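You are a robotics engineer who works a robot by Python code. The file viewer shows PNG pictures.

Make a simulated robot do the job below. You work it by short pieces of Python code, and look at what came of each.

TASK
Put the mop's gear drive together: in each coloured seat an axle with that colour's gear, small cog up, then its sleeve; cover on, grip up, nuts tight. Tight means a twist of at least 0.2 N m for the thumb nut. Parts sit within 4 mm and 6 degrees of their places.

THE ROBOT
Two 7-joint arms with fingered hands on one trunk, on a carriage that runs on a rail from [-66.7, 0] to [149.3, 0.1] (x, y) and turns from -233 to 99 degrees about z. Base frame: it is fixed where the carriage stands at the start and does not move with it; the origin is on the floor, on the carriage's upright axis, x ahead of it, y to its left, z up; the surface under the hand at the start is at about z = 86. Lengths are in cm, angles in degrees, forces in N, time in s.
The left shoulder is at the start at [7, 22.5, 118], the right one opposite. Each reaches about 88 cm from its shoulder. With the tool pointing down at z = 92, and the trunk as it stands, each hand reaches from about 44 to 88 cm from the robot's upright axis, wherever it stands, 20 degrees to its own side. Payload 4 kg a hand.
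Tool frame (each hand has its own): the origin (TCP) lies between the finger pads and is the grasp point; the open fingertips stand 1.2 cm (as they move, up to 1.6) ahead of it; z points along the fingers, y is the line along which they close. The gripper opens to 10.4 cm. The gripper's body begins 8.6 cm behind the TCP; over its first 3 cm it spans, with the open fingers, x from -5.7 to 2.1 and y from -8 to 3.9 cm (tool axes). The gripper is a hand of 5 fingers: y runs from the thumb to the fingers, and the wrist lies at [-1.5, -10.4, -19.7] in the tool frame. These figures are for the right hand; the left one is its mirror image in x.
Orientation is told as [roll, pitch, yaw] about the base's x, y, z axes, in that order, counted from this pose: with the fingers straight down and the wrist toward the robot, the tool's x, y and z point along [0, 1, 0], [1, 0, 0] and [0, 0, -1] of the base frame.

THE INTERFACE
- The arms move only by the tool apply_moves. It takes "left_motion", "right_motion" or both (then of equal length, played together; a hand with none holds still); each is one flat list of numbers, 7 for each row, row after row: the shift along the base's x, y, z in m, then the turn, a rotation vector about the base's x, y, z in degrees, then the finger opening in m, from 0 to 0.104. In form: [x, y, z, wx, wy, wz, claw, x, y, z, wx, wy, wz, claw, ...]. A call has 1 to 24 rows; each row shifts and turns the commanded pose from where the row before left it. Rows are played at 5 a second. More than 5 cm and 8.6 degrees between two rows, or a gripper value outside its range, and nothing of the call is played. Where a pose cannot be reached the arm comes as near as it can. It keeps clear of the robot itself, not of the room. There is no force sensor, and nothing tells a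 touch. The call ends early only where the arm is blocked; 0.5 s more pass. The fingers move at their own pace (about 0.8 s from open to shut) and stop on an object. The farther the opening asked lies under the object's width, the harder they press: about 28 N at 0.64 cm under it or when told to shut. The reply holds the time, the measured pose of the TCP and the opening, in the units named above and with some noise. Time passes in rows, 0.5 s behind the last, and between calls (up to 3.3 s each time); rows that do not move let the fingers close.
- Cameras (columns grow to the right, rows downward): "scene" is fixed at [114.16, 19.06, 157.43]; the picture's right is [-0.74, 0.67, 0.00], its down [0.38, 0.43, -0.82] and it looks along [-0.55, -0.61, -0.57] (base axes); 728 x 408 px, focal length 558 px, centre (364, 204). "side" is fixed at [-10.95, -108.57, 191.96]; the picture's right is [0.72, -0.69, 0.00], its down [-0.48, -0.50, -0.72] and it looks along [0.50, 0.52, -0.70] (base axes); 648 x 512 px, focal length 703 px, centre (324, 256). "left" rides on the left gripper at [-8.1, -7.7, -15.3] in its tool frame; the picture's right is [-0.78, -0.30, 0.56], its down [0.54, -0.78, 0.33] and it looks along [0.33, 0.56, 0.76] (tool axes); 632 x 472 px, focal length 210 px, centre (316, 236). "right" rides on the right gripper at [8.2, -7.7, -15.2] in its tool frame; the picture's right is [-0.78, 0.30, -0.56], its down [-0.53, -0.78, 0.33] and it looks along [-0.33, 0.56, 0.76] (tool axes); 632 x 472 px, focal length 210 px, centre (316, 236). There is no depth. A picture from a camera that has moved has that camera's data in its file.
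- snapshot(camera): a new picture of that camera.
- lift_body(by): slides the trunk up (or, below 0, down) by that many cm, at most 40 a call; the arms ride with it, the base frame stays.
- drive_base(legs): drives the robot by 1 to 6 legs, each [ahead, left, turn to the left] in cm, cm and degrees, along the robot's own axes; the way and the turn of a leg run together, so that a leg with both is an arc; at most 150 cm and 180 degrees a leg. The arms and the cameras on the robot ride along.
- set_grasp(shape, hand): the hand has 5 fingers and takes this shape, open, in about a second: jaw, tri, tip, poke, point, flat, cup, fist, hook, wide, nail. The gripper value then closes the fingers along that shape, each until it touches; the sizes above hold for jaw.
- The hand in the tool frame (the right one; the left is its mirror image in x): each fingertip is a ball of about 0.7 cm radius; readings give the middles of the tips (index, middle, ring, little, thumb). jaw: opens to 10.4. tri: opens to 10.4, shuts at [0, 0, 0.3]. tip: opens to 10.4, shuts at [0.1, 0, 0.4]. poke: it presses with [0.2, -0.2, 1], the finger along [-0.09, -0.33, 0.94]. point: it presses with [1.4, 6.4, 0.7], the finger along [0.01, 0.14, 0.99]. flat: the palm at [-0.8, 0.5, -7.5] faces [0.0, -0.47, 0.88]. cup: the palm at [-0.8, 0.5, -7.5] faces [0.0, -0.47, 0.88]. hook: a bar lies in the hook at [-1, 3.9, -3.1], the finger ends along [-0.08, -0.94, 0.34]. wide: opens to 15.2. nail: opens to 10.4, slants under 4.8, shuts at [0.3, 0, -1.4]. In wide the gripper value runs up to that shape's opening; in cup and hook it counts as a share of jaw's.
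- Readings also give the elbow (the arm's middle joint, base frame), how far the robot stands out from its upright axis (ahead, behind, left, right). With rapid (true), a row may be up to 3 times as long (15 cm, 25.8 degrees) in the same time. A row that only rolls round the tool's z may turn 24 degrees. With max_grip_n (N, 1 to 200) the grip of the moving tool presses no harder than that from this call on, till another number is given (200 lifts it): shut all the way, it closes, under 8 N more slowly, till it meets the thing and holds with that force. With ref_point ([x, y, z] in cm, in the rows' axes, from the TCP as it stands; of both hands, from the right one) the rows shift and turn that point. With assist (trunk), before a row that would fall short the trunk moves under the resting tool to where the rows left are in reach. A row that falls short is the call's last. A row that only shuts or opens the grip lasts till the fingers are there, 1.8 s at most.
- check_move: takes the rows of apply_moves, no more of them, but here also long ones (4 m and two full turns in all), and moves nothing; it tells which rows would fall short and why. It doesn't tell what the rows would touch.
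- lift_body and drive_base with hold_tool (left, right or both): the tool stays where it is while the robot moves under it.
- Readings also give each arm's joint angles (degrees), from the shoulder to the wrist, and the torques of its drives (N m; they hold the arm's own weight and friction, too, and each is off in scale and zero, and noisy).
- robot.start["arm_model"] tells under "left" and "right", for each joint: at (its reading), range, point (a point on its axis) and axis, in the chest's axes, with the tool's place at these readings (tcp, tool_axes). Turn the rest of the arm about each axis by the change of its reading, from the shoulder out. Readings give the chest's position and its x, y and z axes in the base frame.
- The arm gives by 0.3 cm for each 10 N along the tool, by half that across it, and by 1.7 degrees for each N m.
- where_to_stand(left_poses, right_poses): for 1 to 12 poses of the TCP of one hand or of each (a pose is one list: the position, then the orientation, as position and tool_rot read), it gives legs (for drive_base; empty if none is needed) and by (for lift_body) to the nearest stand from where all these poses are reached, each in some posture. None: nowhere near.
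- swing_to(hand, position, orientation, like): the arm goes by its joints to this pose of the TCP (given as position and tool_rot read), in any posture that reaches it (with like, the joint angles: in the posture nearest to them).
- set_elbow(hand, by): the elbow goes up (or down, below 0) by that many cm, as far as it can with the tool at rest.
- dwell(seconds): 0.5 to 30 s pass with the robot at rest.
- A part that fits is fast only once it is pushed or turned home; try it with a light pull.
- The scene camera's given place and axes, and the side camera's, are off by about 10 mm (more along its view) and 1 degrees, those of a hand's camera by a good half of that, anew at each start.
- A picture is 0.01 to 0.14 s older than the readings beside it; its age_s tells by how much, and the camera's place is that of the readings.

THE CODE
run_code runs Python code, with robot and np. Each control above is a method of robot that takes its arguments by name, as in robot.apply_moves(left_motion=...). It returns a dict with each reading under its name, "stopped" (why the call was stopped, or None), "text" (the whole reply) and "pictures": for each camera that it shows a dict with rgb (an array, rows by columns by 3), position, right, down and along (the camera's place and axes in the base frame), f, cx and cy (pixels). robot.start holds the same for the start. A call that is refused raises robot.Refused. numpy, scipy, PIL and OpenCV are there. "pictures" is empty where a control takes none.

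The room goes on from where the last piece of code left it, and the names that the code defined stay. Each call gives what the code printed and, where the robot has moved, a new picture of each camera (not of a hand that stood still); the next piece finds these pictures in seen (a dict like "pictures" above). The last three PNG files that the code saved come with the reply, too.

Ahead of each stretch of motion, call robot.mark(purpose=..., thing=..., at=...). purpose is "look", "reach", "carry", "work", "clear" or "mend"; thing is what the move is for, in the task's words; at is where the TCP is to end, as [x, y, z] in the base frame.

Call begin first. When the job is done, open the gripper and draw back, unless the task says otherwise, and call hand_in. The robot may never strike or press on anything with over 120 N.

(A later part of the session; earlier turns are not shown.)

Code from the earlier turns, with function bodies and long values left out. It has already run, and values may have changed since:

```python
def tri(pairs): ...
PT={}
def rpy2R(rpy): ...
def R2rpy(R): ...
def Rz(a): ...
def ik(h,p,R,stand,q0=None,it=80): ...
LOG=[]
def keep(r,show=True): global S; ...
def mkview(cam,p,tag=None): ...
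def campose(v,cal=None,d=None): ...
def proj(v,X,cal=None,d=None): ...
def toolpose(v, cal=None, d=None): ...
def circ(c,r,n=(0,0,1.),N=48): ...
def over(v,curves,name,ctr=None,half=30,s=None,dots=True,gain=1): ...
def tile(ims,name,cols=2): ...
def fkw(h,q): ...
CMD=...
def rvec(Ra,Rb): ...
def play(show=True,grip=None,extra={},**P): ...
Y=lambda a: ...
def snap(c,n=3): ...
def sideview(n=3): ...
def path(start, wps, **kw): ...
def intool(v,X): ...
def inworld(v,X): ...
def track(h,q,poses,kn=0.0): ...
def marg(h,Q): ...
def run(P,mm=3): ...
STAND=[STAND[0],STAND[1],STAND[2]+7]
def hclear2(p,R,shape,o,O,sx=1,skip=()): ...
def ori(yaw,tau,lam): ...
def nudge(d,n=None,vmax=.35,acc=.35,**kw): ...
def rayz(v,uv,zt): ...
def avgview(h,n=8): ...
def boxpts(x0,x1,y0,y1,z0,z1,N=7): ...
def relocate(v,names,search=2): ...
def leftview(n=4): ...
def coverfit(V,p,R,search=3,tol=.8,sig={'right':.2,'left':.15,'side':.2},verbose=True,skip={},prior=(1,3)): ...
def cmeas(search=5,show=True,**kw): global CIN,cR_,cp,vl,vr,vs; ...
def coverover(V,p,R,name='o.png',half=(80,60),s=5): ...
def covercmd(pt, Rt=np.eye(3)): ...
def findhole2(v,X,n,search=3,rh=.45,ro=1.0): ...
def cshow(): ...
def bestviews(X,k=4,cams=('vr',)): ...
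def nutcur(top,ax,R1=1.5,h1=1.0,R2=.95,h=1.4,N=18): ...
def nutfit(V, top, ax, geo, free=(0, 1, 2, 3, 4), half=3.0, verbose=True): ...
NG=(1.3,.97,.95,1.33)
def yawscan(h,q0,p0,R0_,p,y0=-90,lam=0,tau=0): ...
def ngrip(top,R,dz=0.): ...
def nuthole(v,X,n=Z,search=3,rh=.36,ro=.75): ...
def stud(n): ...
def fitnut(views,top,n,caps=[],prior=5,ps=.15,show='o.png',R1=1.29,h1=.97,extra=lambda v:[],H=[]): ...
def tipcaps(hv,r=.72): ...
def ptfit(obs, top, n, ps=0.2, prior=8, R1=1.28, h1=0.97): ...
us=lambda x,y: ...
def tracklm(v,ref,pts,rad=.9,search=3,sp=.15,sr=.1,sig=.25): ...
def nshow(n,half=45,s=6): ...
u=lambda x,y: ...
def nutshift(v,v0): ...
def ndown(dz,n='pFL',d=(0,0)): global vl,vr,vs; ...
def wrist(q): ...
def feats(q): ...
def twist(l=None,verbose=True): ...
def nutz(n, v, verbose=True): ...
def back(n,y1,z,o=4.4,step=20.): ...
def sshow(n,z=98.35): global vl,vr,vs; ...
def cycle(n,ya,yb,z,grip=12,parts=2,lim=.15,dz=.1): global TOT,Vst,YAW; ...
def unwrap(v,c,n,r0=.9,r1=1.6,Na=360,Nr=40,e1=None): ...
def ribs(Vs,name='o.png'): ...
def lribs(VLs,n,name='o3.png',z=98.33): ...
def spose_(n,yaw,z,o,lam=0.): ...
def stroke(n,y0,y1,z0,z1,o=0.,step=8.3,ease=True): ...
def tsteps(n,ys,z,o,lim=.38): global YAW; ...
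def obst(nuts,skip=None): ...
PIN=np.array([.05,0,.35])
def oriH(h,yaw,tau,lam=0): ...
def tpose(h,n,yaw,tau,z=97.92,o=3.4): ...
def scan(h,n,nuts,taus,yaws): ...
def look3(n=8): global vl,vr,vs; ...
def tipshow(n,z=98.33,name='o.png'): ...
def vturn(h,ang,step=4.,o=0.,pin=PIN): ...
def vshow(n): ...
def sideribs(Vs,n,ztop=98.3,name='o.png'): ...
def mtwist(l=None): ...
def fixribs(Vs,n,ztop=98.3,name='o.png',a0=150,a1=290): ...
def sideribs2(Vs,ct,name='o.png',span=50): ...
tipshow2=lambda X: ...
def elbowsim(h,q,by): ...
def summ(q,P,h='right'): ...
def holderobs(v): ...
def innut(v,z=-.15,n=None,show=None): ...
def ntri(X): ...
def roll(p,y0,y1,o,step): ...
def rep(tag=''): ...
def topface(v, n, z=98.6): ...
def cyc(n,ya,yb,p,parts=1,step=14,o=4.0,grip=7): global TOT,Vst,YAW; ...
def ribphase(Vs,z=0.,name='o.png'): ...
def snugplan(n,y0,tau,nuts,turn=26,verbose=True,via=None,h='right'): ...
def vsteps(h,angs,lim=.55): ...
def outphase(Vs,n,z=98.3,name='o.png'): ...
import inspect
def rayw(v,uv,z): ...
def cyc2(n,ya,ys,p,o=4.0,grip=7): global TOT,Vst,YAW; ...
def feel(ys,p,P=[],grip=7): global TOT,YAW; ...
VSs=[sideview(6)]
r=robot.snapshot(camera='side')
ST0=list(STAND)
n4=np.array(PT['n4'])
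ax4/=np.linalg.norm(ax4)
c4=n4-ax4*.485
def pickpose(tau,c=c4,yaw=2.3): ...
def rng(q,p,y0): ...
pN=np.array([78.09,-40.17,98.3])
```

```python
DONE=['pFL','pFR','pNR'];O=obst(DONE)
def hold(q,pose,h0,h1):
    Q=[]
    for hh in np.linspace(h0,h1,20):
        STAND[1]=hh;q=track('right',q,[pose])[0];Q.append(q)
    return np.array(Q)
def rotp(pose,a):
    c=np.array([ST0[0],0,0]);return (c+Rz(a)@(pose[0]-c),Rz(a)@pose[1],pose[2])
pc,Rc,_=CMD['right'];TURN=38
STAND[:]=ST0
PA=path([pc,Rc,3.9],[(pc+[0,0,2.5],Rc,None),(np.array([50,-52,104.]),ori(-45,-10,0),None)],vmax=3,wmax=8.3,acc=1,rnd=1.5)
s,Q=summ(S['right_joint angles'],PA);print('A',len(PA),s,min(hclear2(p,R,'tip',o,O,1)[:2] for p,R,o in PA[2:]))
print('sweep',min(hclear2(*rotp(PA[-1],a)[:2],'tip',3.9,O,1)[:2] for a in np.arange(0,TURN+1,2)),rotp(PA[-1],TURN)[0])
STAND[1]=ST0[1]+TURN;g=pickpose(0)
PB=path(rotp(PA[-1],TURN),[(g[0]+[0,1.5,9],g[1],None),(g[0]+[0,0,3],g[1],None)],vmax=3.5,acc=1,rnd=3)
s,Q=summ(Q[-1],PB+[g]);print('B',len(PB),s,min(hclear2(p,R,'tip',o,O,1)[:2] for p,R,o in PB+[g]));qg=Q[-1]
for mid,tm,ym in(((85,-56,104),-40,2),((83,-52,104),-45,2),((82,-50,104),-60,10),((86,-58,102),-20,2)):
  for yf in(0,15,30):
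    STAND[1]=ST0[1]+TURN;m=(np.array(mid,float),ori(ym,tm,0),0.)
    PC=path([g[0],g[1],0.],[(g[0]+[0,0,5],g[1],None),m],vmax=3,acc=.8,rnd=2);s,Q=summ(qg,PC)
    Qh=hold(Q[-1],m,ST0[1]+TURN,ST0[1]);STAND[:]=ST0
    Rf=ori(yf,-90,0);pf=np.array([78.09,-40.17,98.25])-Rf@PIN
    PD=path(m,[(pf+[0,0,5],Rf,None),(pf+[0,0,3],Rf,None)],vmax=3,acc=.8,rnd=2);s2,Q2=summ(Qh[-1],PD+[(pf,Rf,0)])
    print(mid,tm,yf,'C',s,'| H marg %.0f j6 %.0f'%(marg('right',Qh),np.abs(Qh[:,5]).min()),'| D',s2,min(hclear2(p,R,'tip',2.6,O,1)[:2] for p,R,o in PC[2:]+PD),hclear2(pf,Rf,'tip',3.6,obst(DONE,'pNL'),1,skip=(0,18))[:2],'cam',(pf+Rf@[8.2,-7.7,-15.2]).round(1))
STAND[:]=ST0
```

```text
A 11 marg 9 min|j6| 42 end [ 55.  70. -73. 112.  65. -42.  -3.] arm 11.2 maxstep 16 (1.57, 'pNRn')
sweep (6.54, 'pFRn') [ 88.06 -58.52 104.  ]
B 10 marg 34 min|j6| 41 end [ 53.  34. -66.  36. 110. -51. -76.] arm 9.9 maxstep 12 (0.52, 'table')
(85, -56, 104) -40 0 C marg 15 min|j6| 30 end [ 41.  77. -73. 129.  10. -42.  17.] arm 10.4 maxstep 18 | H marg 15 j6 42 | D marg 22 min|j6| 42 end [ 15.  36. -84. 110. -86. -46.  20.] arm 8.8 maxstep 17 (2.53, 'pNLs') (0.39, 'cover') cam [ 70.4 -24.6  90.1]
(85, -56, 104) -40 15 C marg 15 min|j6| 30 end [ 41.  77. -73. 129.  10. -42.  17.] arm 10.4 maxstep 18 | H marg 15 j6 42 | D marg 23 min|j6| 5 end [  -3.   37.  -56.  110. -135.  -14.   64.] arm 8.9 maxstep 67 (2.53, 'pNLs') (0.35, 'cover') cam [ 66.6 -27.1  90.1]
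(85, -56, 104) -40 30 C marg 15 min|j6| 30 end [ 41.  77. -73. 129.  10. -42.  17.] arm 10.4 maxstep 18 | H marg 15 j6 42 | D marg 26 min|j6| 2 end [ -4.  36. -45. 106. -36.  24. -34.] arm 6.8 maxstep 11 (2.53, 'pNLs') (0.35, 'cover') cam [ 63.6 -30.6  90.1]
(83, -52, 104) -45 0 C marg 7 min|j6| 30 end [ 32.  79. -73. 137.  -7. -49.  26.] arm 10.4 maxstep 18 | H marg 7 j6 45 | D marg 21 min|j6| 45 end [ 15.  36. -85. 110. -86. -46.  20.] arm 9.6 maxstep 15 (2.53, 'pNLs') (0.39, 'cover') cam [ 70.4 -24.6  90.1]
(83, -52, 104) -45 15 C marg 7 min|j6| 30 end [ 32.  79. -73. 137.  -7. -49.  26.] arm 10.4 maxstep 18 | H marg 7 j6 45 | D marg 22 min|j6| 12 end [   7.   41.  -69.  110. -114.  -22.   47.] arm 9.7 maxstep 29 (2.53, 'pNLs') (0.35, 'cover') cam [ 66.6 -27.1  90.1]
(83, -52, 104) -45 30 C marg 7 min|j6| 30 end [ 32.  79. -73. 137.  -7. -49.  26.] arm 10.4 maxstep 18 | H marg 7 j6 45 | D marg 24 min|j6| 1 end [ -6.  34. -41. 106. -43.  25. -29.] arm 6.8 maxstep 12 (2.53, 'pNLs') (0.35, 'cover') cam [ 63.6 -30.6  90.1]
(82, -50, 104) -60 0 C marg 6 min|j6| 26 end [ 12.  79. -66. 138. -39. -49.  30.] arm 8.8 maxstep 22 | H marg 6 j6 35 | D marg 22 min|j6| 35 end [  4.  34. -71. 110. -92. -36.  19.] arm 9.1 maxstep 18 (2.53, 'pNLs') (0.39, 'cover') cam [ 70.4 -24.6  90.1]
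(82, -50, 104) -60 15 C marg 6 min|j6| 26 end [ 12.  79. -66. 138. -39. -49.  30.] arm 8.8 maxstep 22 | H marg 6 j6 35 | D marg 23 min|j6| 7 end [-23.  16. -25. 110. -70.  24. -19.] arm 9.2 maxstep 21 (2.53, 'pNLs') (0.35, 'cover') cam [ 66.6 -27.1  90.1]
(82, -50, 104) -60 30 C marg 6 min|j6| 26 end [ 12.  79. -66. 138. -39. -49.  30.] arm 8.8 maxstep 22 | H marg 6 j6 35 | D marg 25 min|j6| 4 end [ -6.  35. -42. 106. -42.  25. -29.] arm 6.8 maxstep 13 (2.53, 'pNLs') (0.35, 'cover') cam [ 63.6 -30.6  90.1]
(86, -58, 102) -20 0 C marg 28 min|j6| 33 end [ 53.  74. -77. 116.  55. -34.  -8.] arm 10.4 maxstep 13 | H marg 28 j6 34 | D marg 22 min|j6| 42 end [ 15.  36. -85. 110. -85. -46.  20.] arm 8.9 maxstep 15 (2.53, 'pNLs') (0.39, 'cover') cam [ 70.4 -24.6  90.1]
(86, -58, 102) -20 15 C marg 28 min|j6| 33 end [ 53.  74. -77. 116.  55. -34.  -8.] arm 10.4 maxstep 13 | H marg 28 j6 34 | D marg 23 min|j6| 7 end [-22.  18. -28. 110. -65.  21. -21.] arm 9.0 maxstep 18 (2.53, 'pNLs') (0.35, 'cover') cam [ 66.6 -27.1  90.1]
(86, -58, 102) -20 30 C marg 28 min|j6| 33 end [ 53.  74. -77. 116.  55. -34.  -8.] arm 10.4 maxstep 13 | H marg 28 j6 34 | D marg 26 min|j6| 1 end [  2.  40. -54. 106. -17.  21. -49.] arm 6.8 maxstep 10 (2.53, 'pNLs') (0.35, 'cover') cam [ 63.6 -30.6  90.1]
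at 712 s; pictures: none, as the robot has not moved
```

```python
pc,Rc,_=CMD['right']
PA=path([pc,Rc,3.9],[(pc+[0,0,2.5],Rc,None),(np.array([50,-52,104.]),ori(-42,-8,0),None)],vmax=3,wmax=8.3,acc=1,rnd=1.5)
robot.mark(purpose="clear",thing="thumb nut",at=(pc+[0,0,2.5]).round(1).tolist())
play(right=[(pc,Rc,3.9)],grip=6,show=False)
robot.mark(purpose="reach",thing="thumb nut",at=[92.6,-71.5,90.5])
ok=run(PA)
vs=sideview(6);outphase(VSs[-2:]+[vs],'pNR',name='p.png');vl_ref=leftview(10);Lq0=list(S['left_joint angles']);CMDL0=list(CMD['left'])
if ok:
    r=keep(robot.drive_base(legs=[[0,0,TURN]]))
```

```text
11 [ 57.  70. -74. 110.  73. -42. -10.] marg 9.1 j2 71 clear 11.3 every row is in reach
t 716.1 right pos [ 49.87 -52.12 104.35] err [-0.13 -0.12  0.35] rot [-7.8, -0.4, -42.2] rerr [-0.12 -0.43 -0.2 ] open 3.98 
  tips [[0.01, 2.7, 0.38], [-0.93, -0.43, -4.81], [-2.57, -0.73, -5.68], [-3.61, -0.86, -6.28], [0.07, -2.78, 0.4]] 
  q [55.5, 70.3, -71.8, 109.3, 73.7, -42.0, -11.2] tau [12.97, 7.51, 7.3, 0.86, 0.23, 0.55, 0.1]
[ 54.4  -40.16  98.3 ]
['3.3(7.6)', '5.7(7.7)', '2.9(7.6)', '7.8(7.7)']
['2.8(3.7)', '3.8(2.5)', '3.5(6.7)', '8.1(7.3)']
['7.6(6.9)', '2.9(13.2)', '5.7(6.4)', '-3.3(0.7)']
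time_s: 718.4
left_position: [125.11, -14.38, 124.58]
left_tool_rot: [-20.3, 53.3, -56.4]
left_opening: 7.35
left_shape: tri
left_fingertips: [[-0.92, 4.26, 0.43], [0.88, 4.38, 0.45], [2.46, -0.74, -5.55], [3.58, -0.79, -6.15], [-0.03, -4.46, 0.27]]
left_joint angles: [82.5, 65.2, -69.1, 102.8, -67.7, 106.5, -126.8]
left_joint torques: [13.12, 0.35, 8.09, -2.04, 0.46, 0.28, 0.04]
left_elbow: [133.79, 14.31, 135.81]
right_position: [87.97, -58.64, 104.38]
right_tool_rot: [-7.6, -0.3, -4.5]
right_opening: 3.98
right_shape: tip
right_fingertips: [[0.01, 2.7, 0.38], [-0.93, -0.43, -4.81], [-2.57, -0.73, -5.68], [-3.61, -0.86, -6.28], [0.07, -2.78, 0.4]]
right_joint angles: [55.5, 70.2, -71.8, 109.4, 73.5, -42.2, -10.8]
right_joint torques: [11.84, 7.17, 7.38, 1.24, 0.24, 0.71, 0.07]
right_elbow: [47.1, -47.32, 130.29]
trunk travel left (down, up): [-86.6, 7.4]
robot x, y, heading: [78.53, 0.04, -52.0]
stands out: [67.1, 112.8, 80.9, 139.5]
chest position: [78.54, 0.09, 136.99]
chest axes: [[0.6159, -0.7878, 0.0], [0.7878, 0.6159, 0.0006], [-0.0005, -0.0004, 1.0]]
at 718 s; pictures: scene, right, left, side, p.png
```

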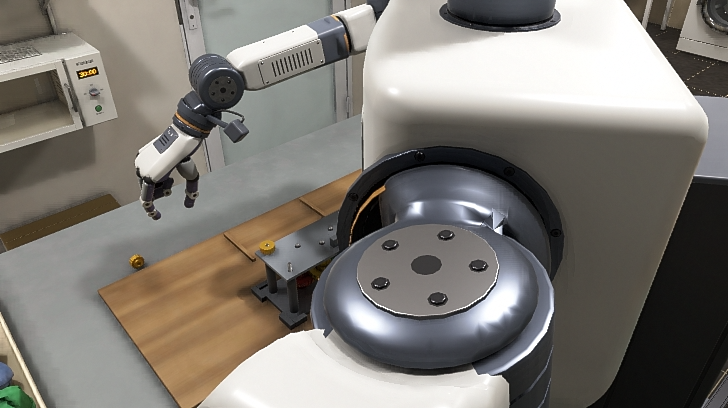

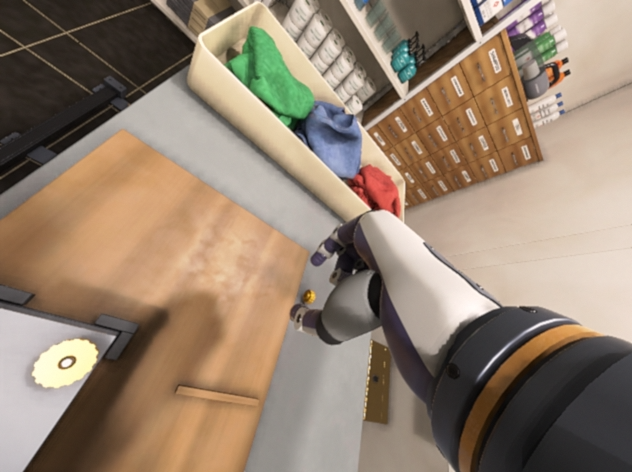

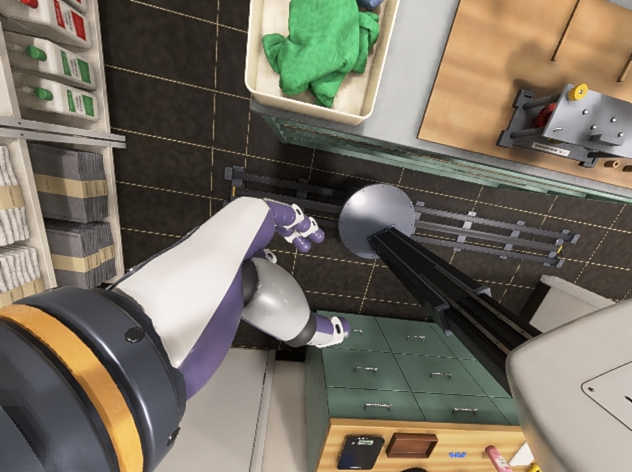

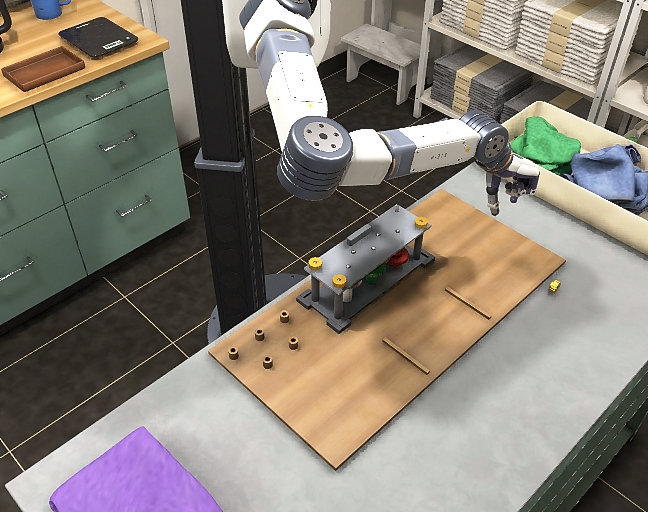

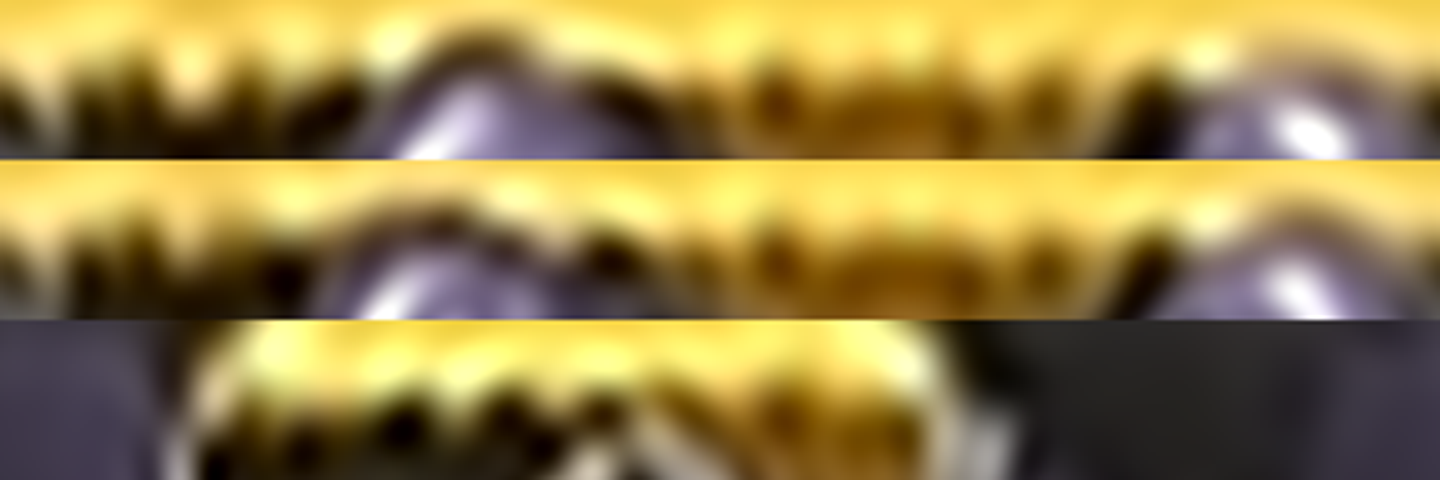

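```python
a=-52.0-ST0[1]
for h in CMD: CMD[h]=list(rotp(CMD[h],a))
STAND[1]=-52.0;print(np.array(S['right_position'])-CMD['right'][0],rvec(CMD['right'][1],rpy2R(S['right_tool_rot'])))
g=pickpose(0);off=np.array([-.05,-.1,.28]);ph=g[0]-off+[0,0,3.2]
PB=path(CMD['right'],[(ph+[0,1.2,5],g[1],None),(ph,g[1],None)],vmax=3.5,acc=1,rnd=3)
run(PB)
vr=avgview('right',10);vr['tp'],vr['tR']=toolpose(vr);vs=sideview(8);vc=mkview('scene',snap('scene',8));print(vr['tp'],R2rpy(vr['tR']))
tile([over(v,nutcur(n4,ax4,*NG),None,half=h_,s=s_,gain=1.2) for v,h_,s_ in ((vr,35,8),(vs,20,14),(vc,20,14))],'o.png',cols=3)
```

```text
[ 0.09 -0.09  0.38] [ 0.38 -0.33 -0.33]
9 [ 55.  38. -67.  44. 108. -51. -69.] marg 36.3 j2 69 clear 12.8 every row is in reach
t 720.6 right pos [ 92.76 -71.44  90.75] err [0.1  0.   0.29] rot [0.4, -0.1, 2.0] rerr [ 0.4  -0.08 -0.3 ] open 3.98 
  tips [[0.01, 2.7, 0.38], [-0.93, -0.43, -4.81], [-2.57, -0.73, -5.68], [-3.61, -0.86, -6.28], [0.07, -2.78, 0.4]] 
  q [53.7, 37.8, -63.5, 43.7, 105.1, -52.7, -68.9] tau [18.96, 6.9, 4.52, 1.92, 0.62, 0.33, 0.14]
[ 92.6  -71.51  90.73] [0.19 0.06 1.96]
at 721 s; pictures: scene, right, side, o.png
```

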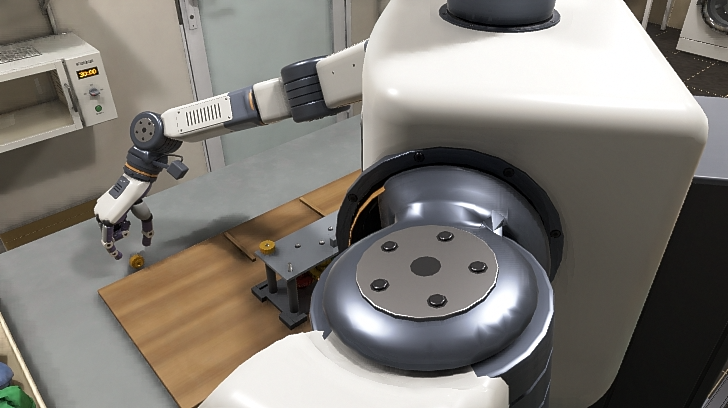

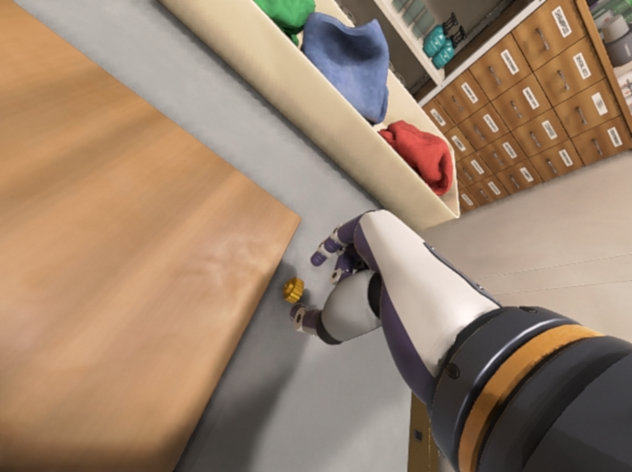

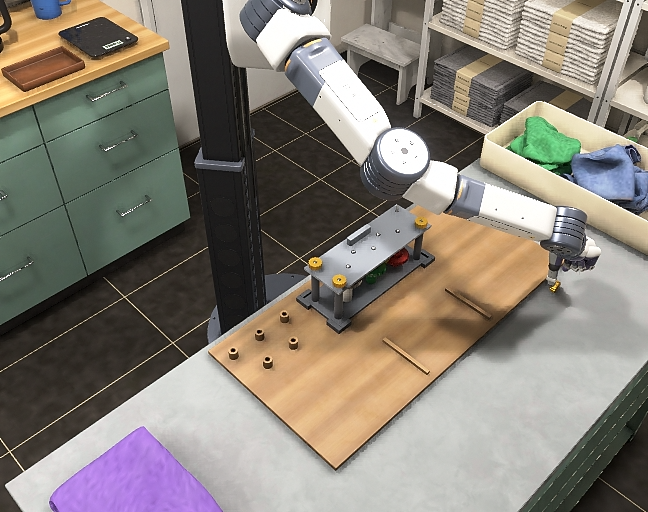

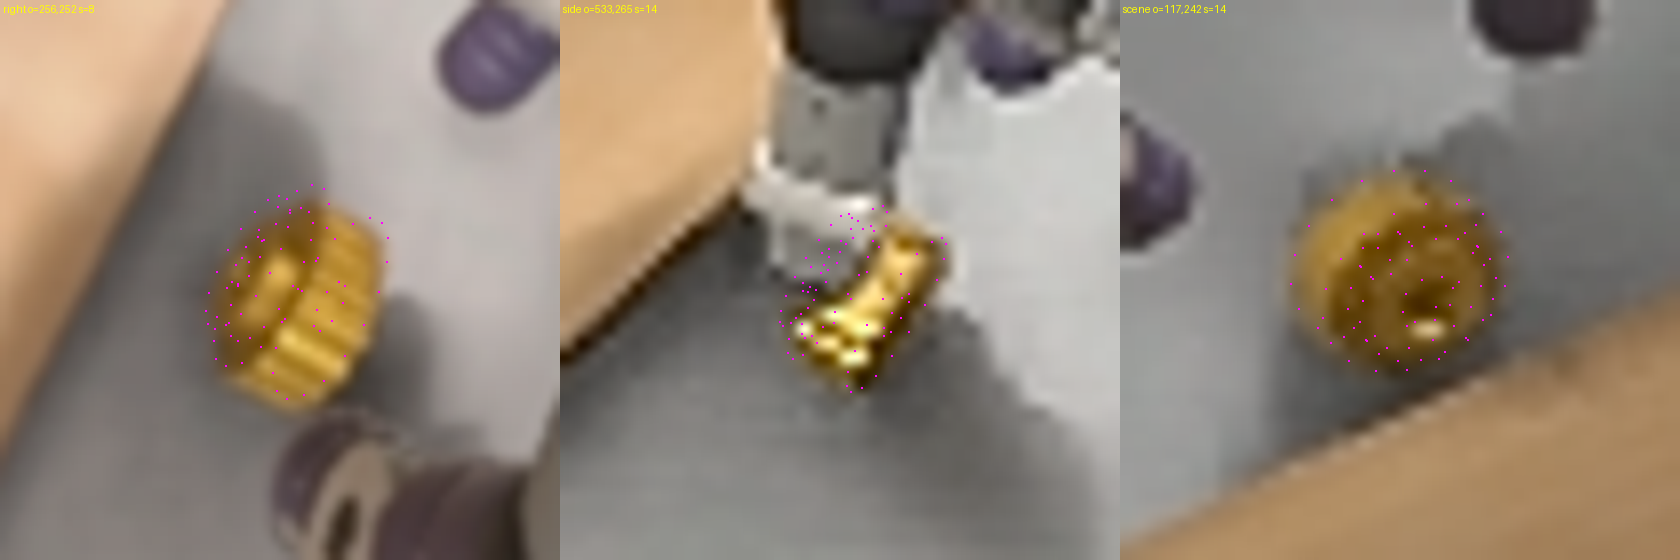

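```python
u4=n4-ax4*.97
tA,aA=fitnut([vr],u4+[-.15,0,0],-ax4,tipcaps(vr),prior=4,ps=.2,show='o.png')
print('centre',tA-aA*.485,'axis',aA,'in tool',intool(vr,tA-aA*.485))
tB,aB=fitnut([vc],u4,-ax4,[],prior=4,ps=.15,show=None);print('scene centre',tB-aB*.485,aB)
print('tri',tri([(vr,proj(vr,tA-aA*.485)),(vc,proj(vc,tB-aB*.485))]),rayw(vr,proj(vr,tA-aA*.485),87.22))
T=inworld(vr,np.array(S['right_fingertips'])[[0,4]])
tile([over(vc,[circ(c_,.66,c_-campose(vc)[1],20) for c_ in T]+nutcur(tB,aB,*NG)[:2],None,half=35,s=10,gain=1.3),over(vr,[np.array([PT['bFL']+[0,0,.17]]),np.linspace([70,-68.8,87.15],[101.25,-68.8,87.15],40)],None,half=110,s=3)],'p.png',cols=2)
```

```text
nut top [ 92.48 -71.08  87.07] bottom [ 92.53 -72.41  87.07] lean [-2.24 57.25] [(48, 23)] score -74.2
centre [ 92.5  -71.56  87.07] axis [-0.04  1.    0.  ] in tool [-0.06 -0.1   3.66]
nut top [ 92.61 -71.01  87.15] bottom [ 92.73 -72.33  87.21] lean [-5.   57.03] [(48, 24)] score -96.3
scene centre [ 92.65 -71.49  87.17] [-0.09  1.   -0.04]
tri [ 92.57 -71.63  87.02] [ 92.45 -71.5   87.22]
at 721 s; pictures: o.png, p.png
```

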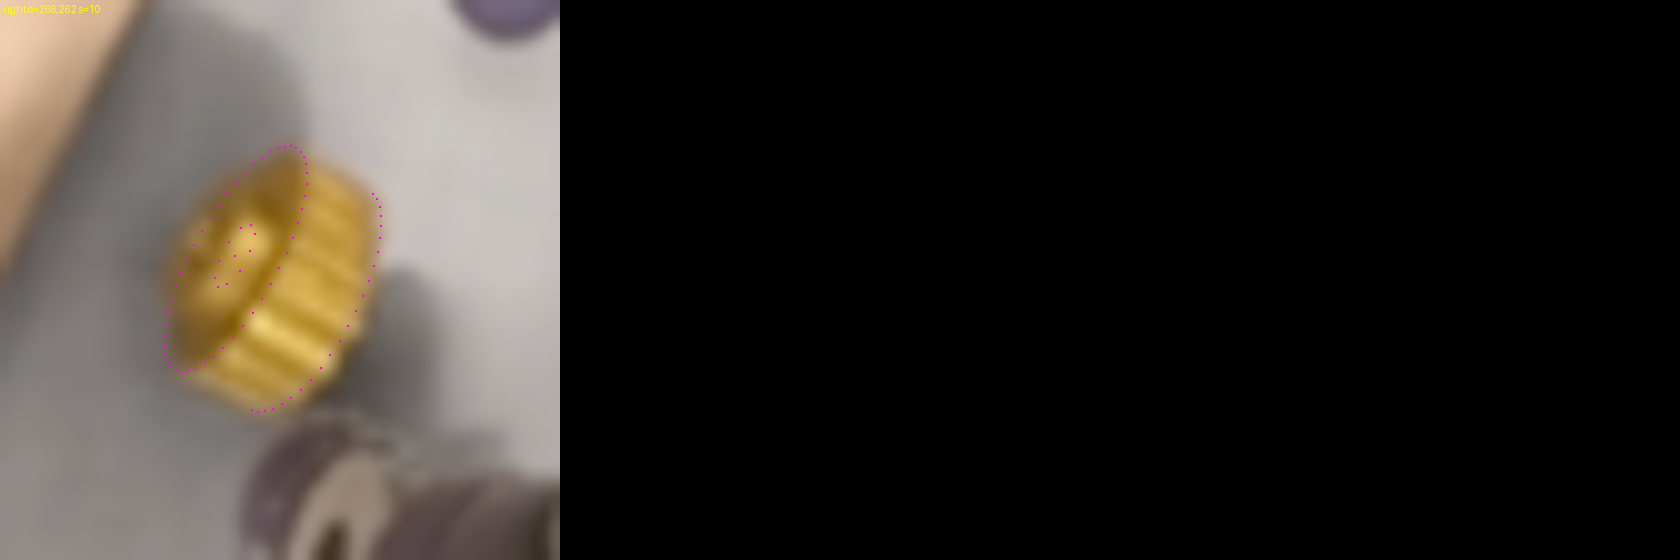

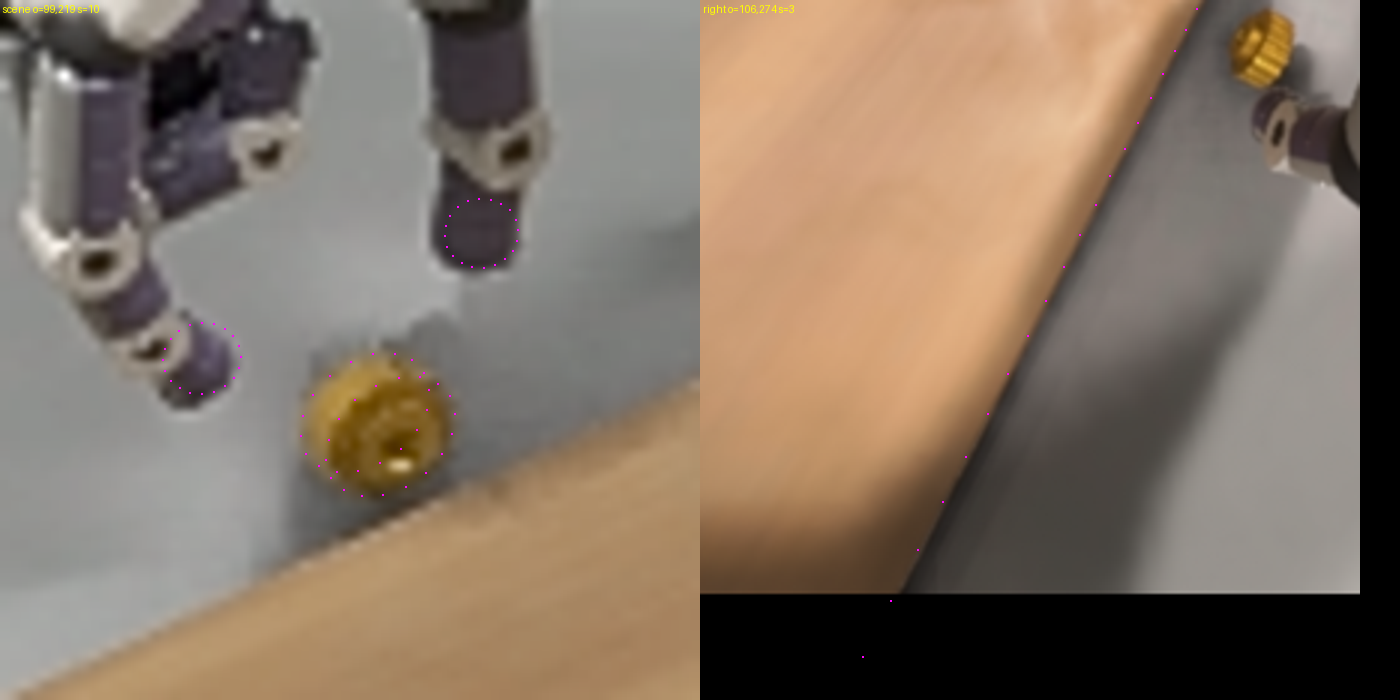

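```python
robot.mark(purpose="reach",thing="thumb nut",at=[92.65,-71.55,87.55])
nudge([-.04,-.06,-3.15],vmax=1.2,acc=.6,show=False)
vr=avgview('right',10);vr['tp'],vr['tR']=toolpose(vr);vs=sideview(8);vc=mkview('scene',snap('scene',8));print(vr['tp'],R2rpy(vr['tR']))
tA,aA=fitnut([vr],inworld(vr,[.535,-.1,.35]),-ax4,tipcaps(vr),prior=3,ps=.2,show='o.png')
print('in tool',intool(vr,tA-aA*.485),aA@vr['tR'],'at z',rayz(vr,proj(vr,tA-aA*.485),.35))
T=inworld(vr,np.array(S['right_fingertips'])[[0,4]])
tile([over(v,[circ(c_,.66,c_-campose(v)[1],20) for c_ in T]+nutcur(n4,ax4,*NG)[:2],None,half=24,s=14,gain=1.3) for v in (vc,vs)],'p.png',cols=2)
```

```text
[ 92.68 -71.56  87.63] [ 0.23 -0.11  2.03]
nut top [ 92.42 -71.03  87.26] bottom [ 92.49 -72.35  87.25] lean [-3.12 57.21] [(48, 23)] score -64.2
in tool [ 0.06 -0.23  0.37] [ 1.   -0.02 -0.  ] at z [ 0.07 -0.24  0.35]
at 722 s; pictures: scene, right, side, o.png, p.png
```

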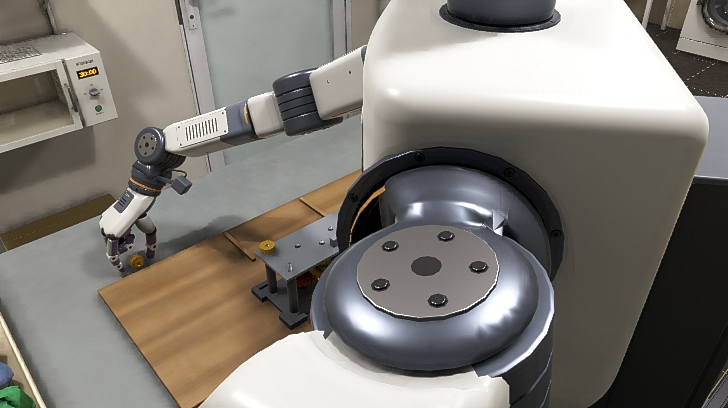

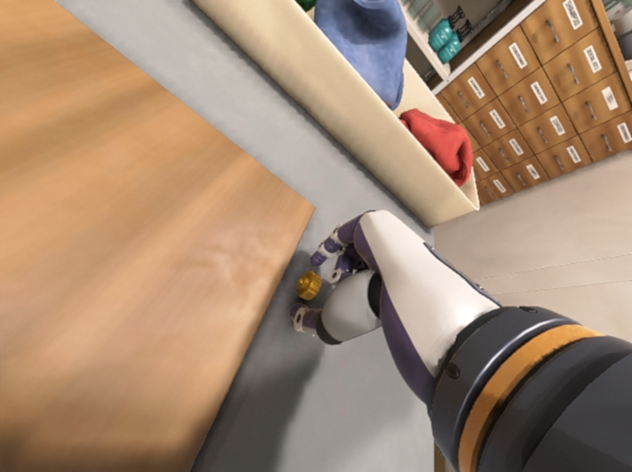

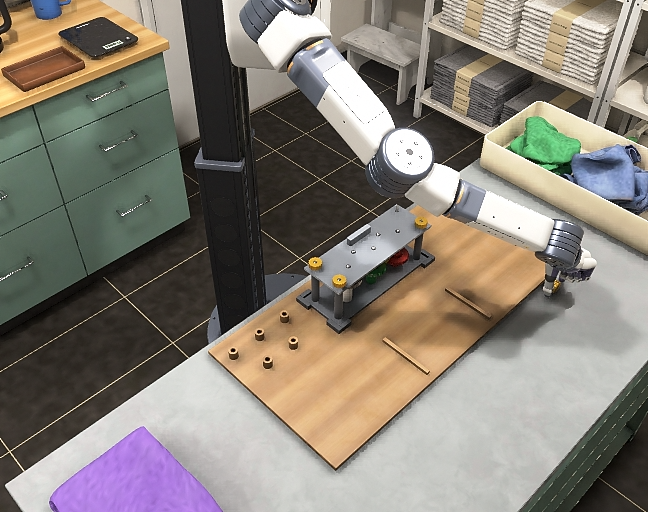

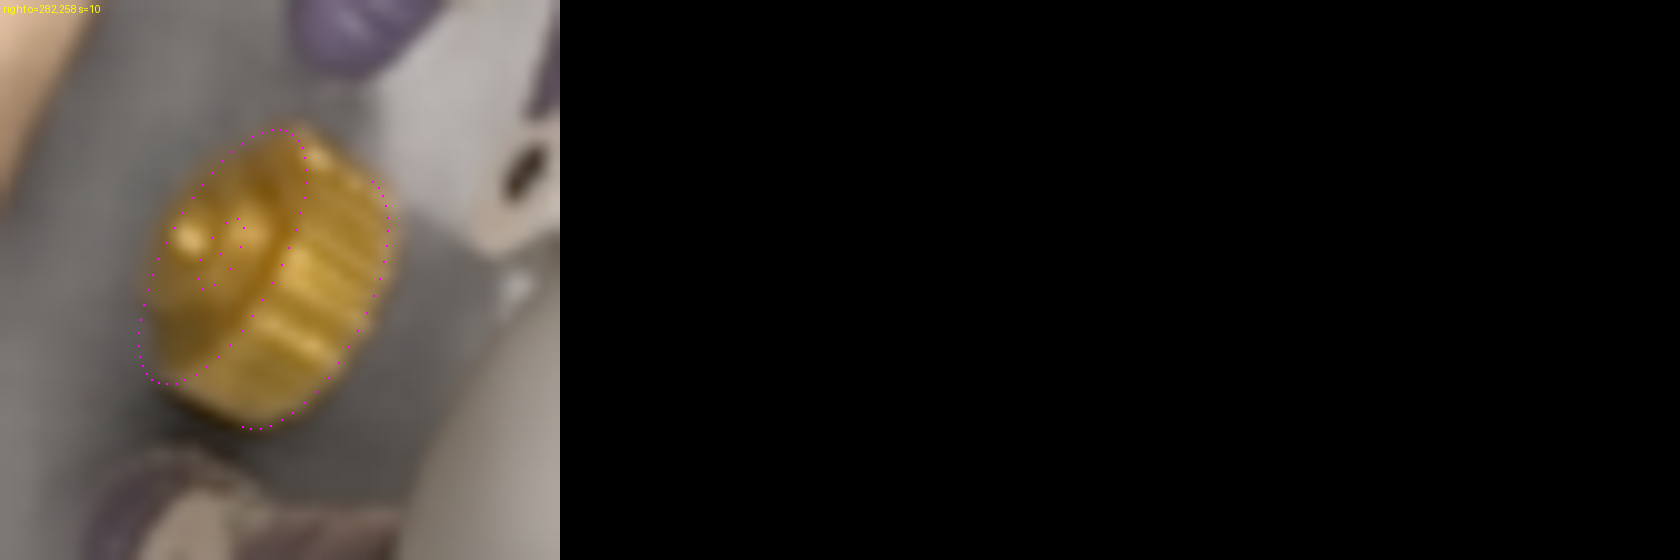

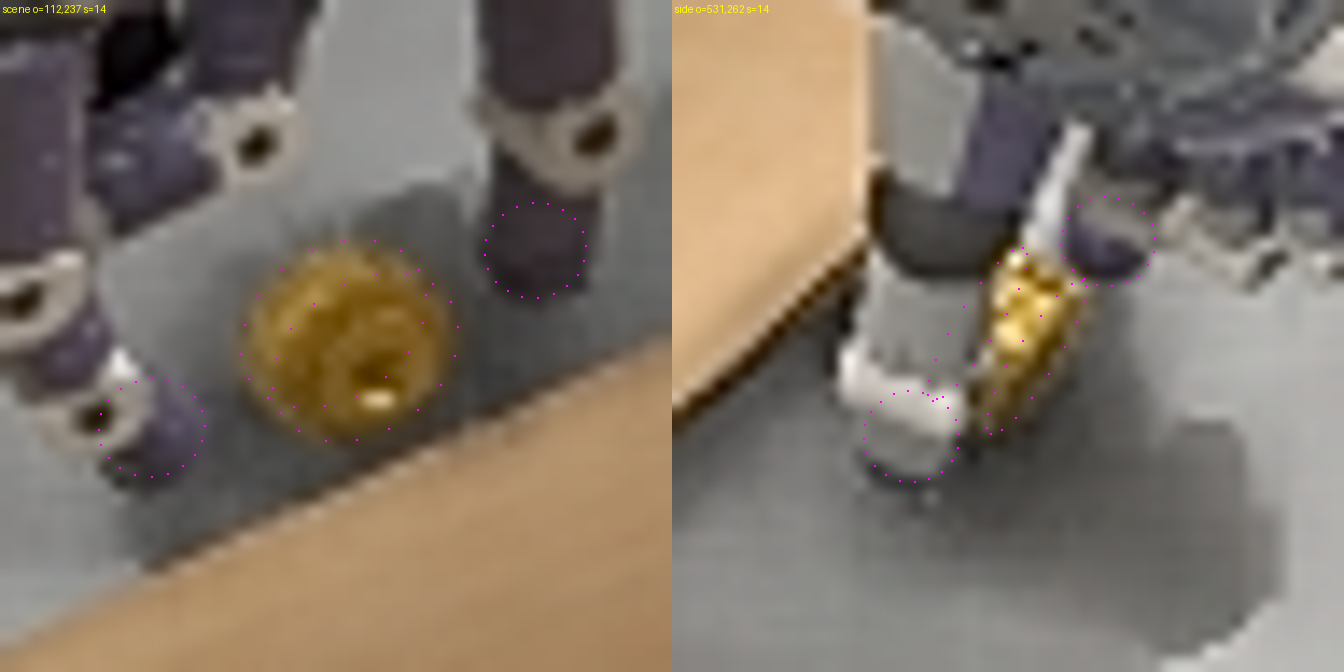

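```python
pc,Rc,_=CMD['right'];play(right=[(pc,Rc,0.)],grip=6)
vr=avgview('right',10);vr['tp'],vr['tR']=toolpose(vr);vs=sideview(8);vc=mkview('scene',snap('scene',8));print(vr['tp'],R2rpy(vr['tR']))
tA,aA=fitnut([vr],inworld(vr,[.535,-.15,.35]),-ax4,tipcaps(vr),prior=5,ps=.2,show='o.png')
print('in tool',intool(vr,tA-aA*.485),aA@vr['tR'],'at z',rayz(vr,proj(vr,tA-aA*.485),.35))
T=inworld(vr,np.array(S['right_fingertips'])[[0,4]])
tile([over(v,[circ(c_,.66,c_-campose(v)[1],20) for c_ in T]+nutcur(n4,ax4,*NG)[:2],None,half=24,s=14,gain=1.3) for v in (vc,vs)],'p.png',cols=2)
```

```text
t 723.5 right pos [ 92.77 -71.41  87.63] err [0.15 0.09 0.32] rot [0.2, -0.2, 2.1] rerr [ 0.21 -0.19 -0.2 ] open 2.35 
  tips [[0.01, 1.81, 0.32], [-0.73, -0.37, -5.21], [-2.46, -0.66, -5.96], [-3.61, -0.71, -6.64], [0.02, -1.77, 0.34]] 
  q [52.4, 33.4, -61.6, 35.3, 106.2, -52.5, -75.4] tau [19.6, 5.68, 3.4, 1.71, 0.71, 0.09, 0.11]
[ 92.64 -71.58  87.64] [ 0.18 -0.07  2.01]
nut top [ 92.59 -71.05  87.23] bottom [ 92.69 -72.38  87.22] lean [-4.36 57.13] [(36, 17)] score -48.2
in tool [ 0.04 -0.02  0.42] [ 1.   -0.04 -0.01] at z [ 0.07 -0.04  0.35]
at 723 s; pictures: scene, right, side, o.png, p.png
```

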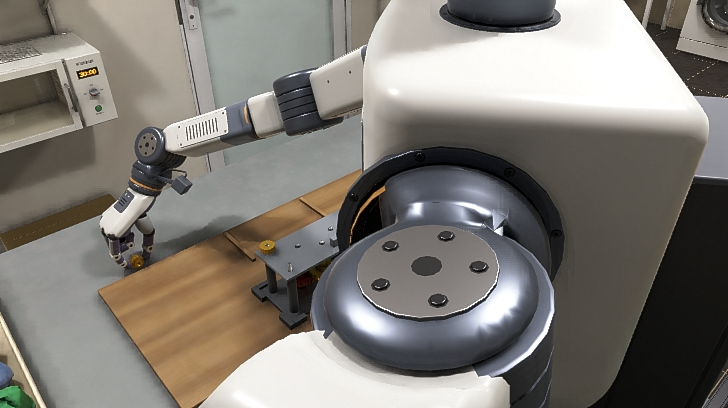

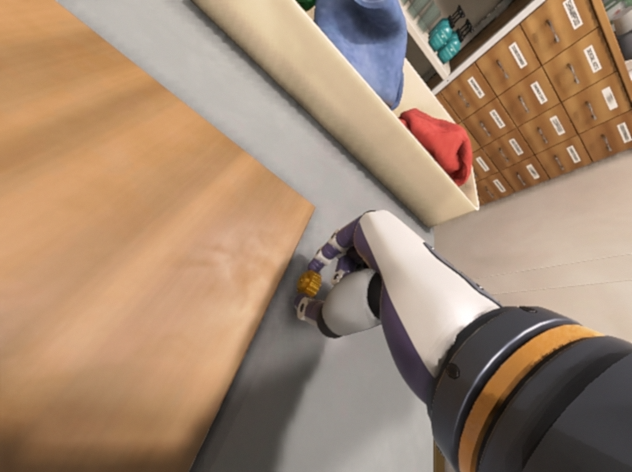

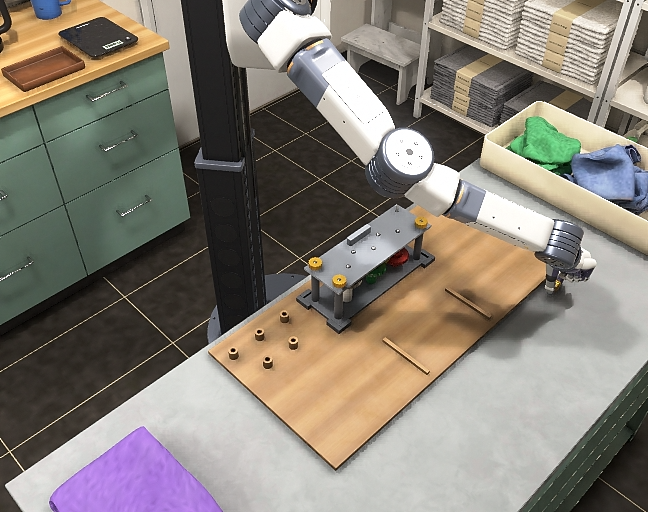

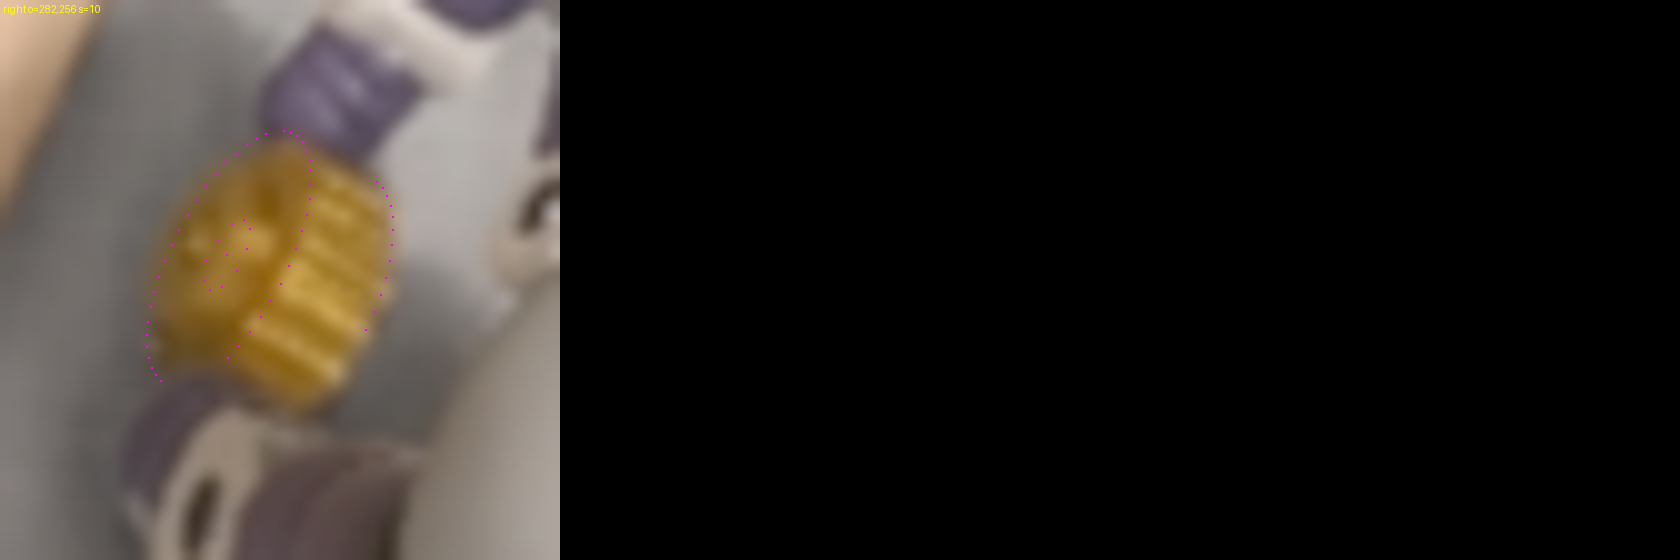

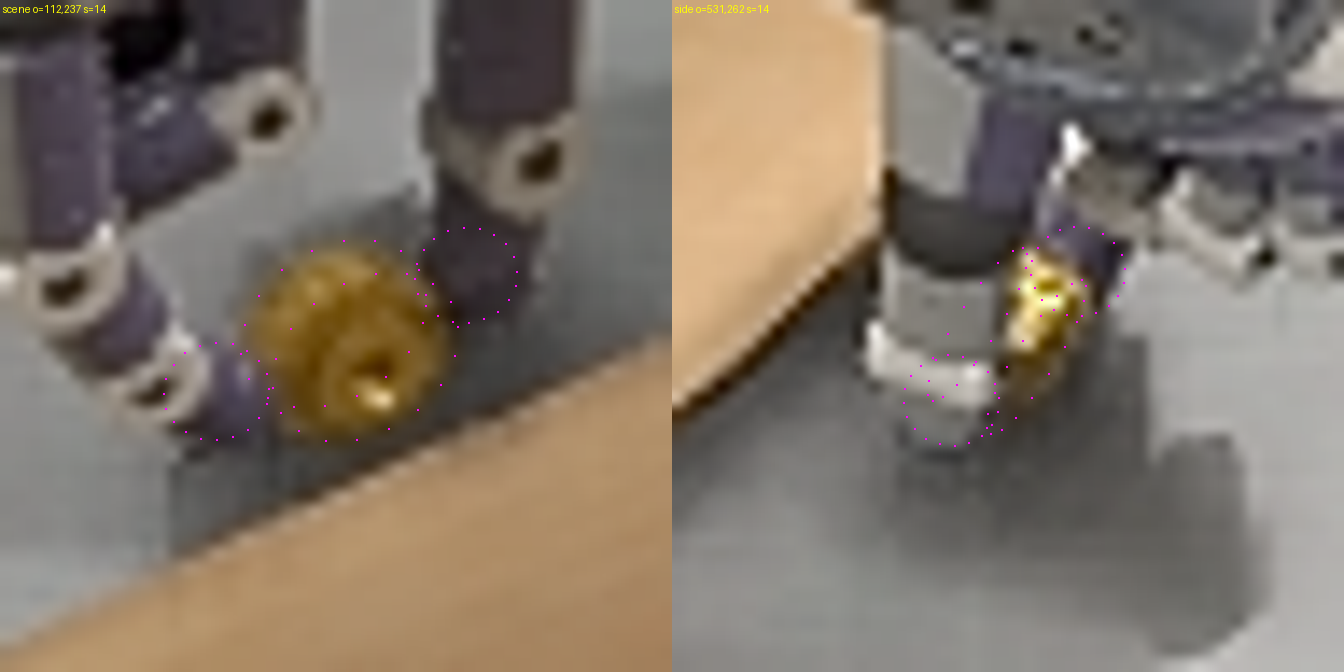

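```python
v0=vr;pc,Rc,_=CMD['right']
robot.mark(purpose="carry",thing="thumb nut",at=[78.1,-39.8,101.5])
m=(np.array([86.,-58,102]),ori(0,-25,0),None)
PC=path(CMD['right'],[(pc+[0,0,5],Rc,None),m],vmax=3,acc=.7,rnd=2)
run(PC)
vr=avgview('right',8);vr['tp'],vr['tR']=toolpose(vr)
tA,aA=fitnut([vr],inworld(vr,[.535,-.1,.35]),vr['tR'][:,0],tipcaps(vr),prior=8,ps=.2,show='o.png')
print('in tool',intool(vr,tA-aA*.485),aA@vr['tR'],nutshift(vr,v0))
```

```text
12 [ 45.  73. -70. 119.  41. -37.   1.] marg 25.4 j2 73 clear 10.1 every row is in reach
t 726.2 right pos [ 86.12 -58.05 102.48] err [ 0.12 -0.05  0.48] rot [-24.5, -0.6, -0.1] rerr [ 0.5 -0.6 -0.1] open 2.35 
  tips [[0.01, 1.81, 0.32], [-0.82, -0.29, -5.85], [-2.46, -0.54, -6.52], [-3.7, -0.52, -6.99], [0.02, -1.77, 0.34]] 
  q [45.6, 73.6, -70.4, 118.4, 41.9, -36.6, 1.2] tau [10.63, 10.04, 6.78, 2.07, -0.06, 0.51, 0.12]
nut top [ 86.04 -57.68 101.73] bottom [ 85.97 -58.86 102.35] lean [ 2.86 50.61] [(35, 17)] score -53.6
in tool [0.06 0.02 0.43] [1.   0.04 0.06] [ 0.4 -0.2]
at 726 s; pictures: scene, right, side, o.png
```

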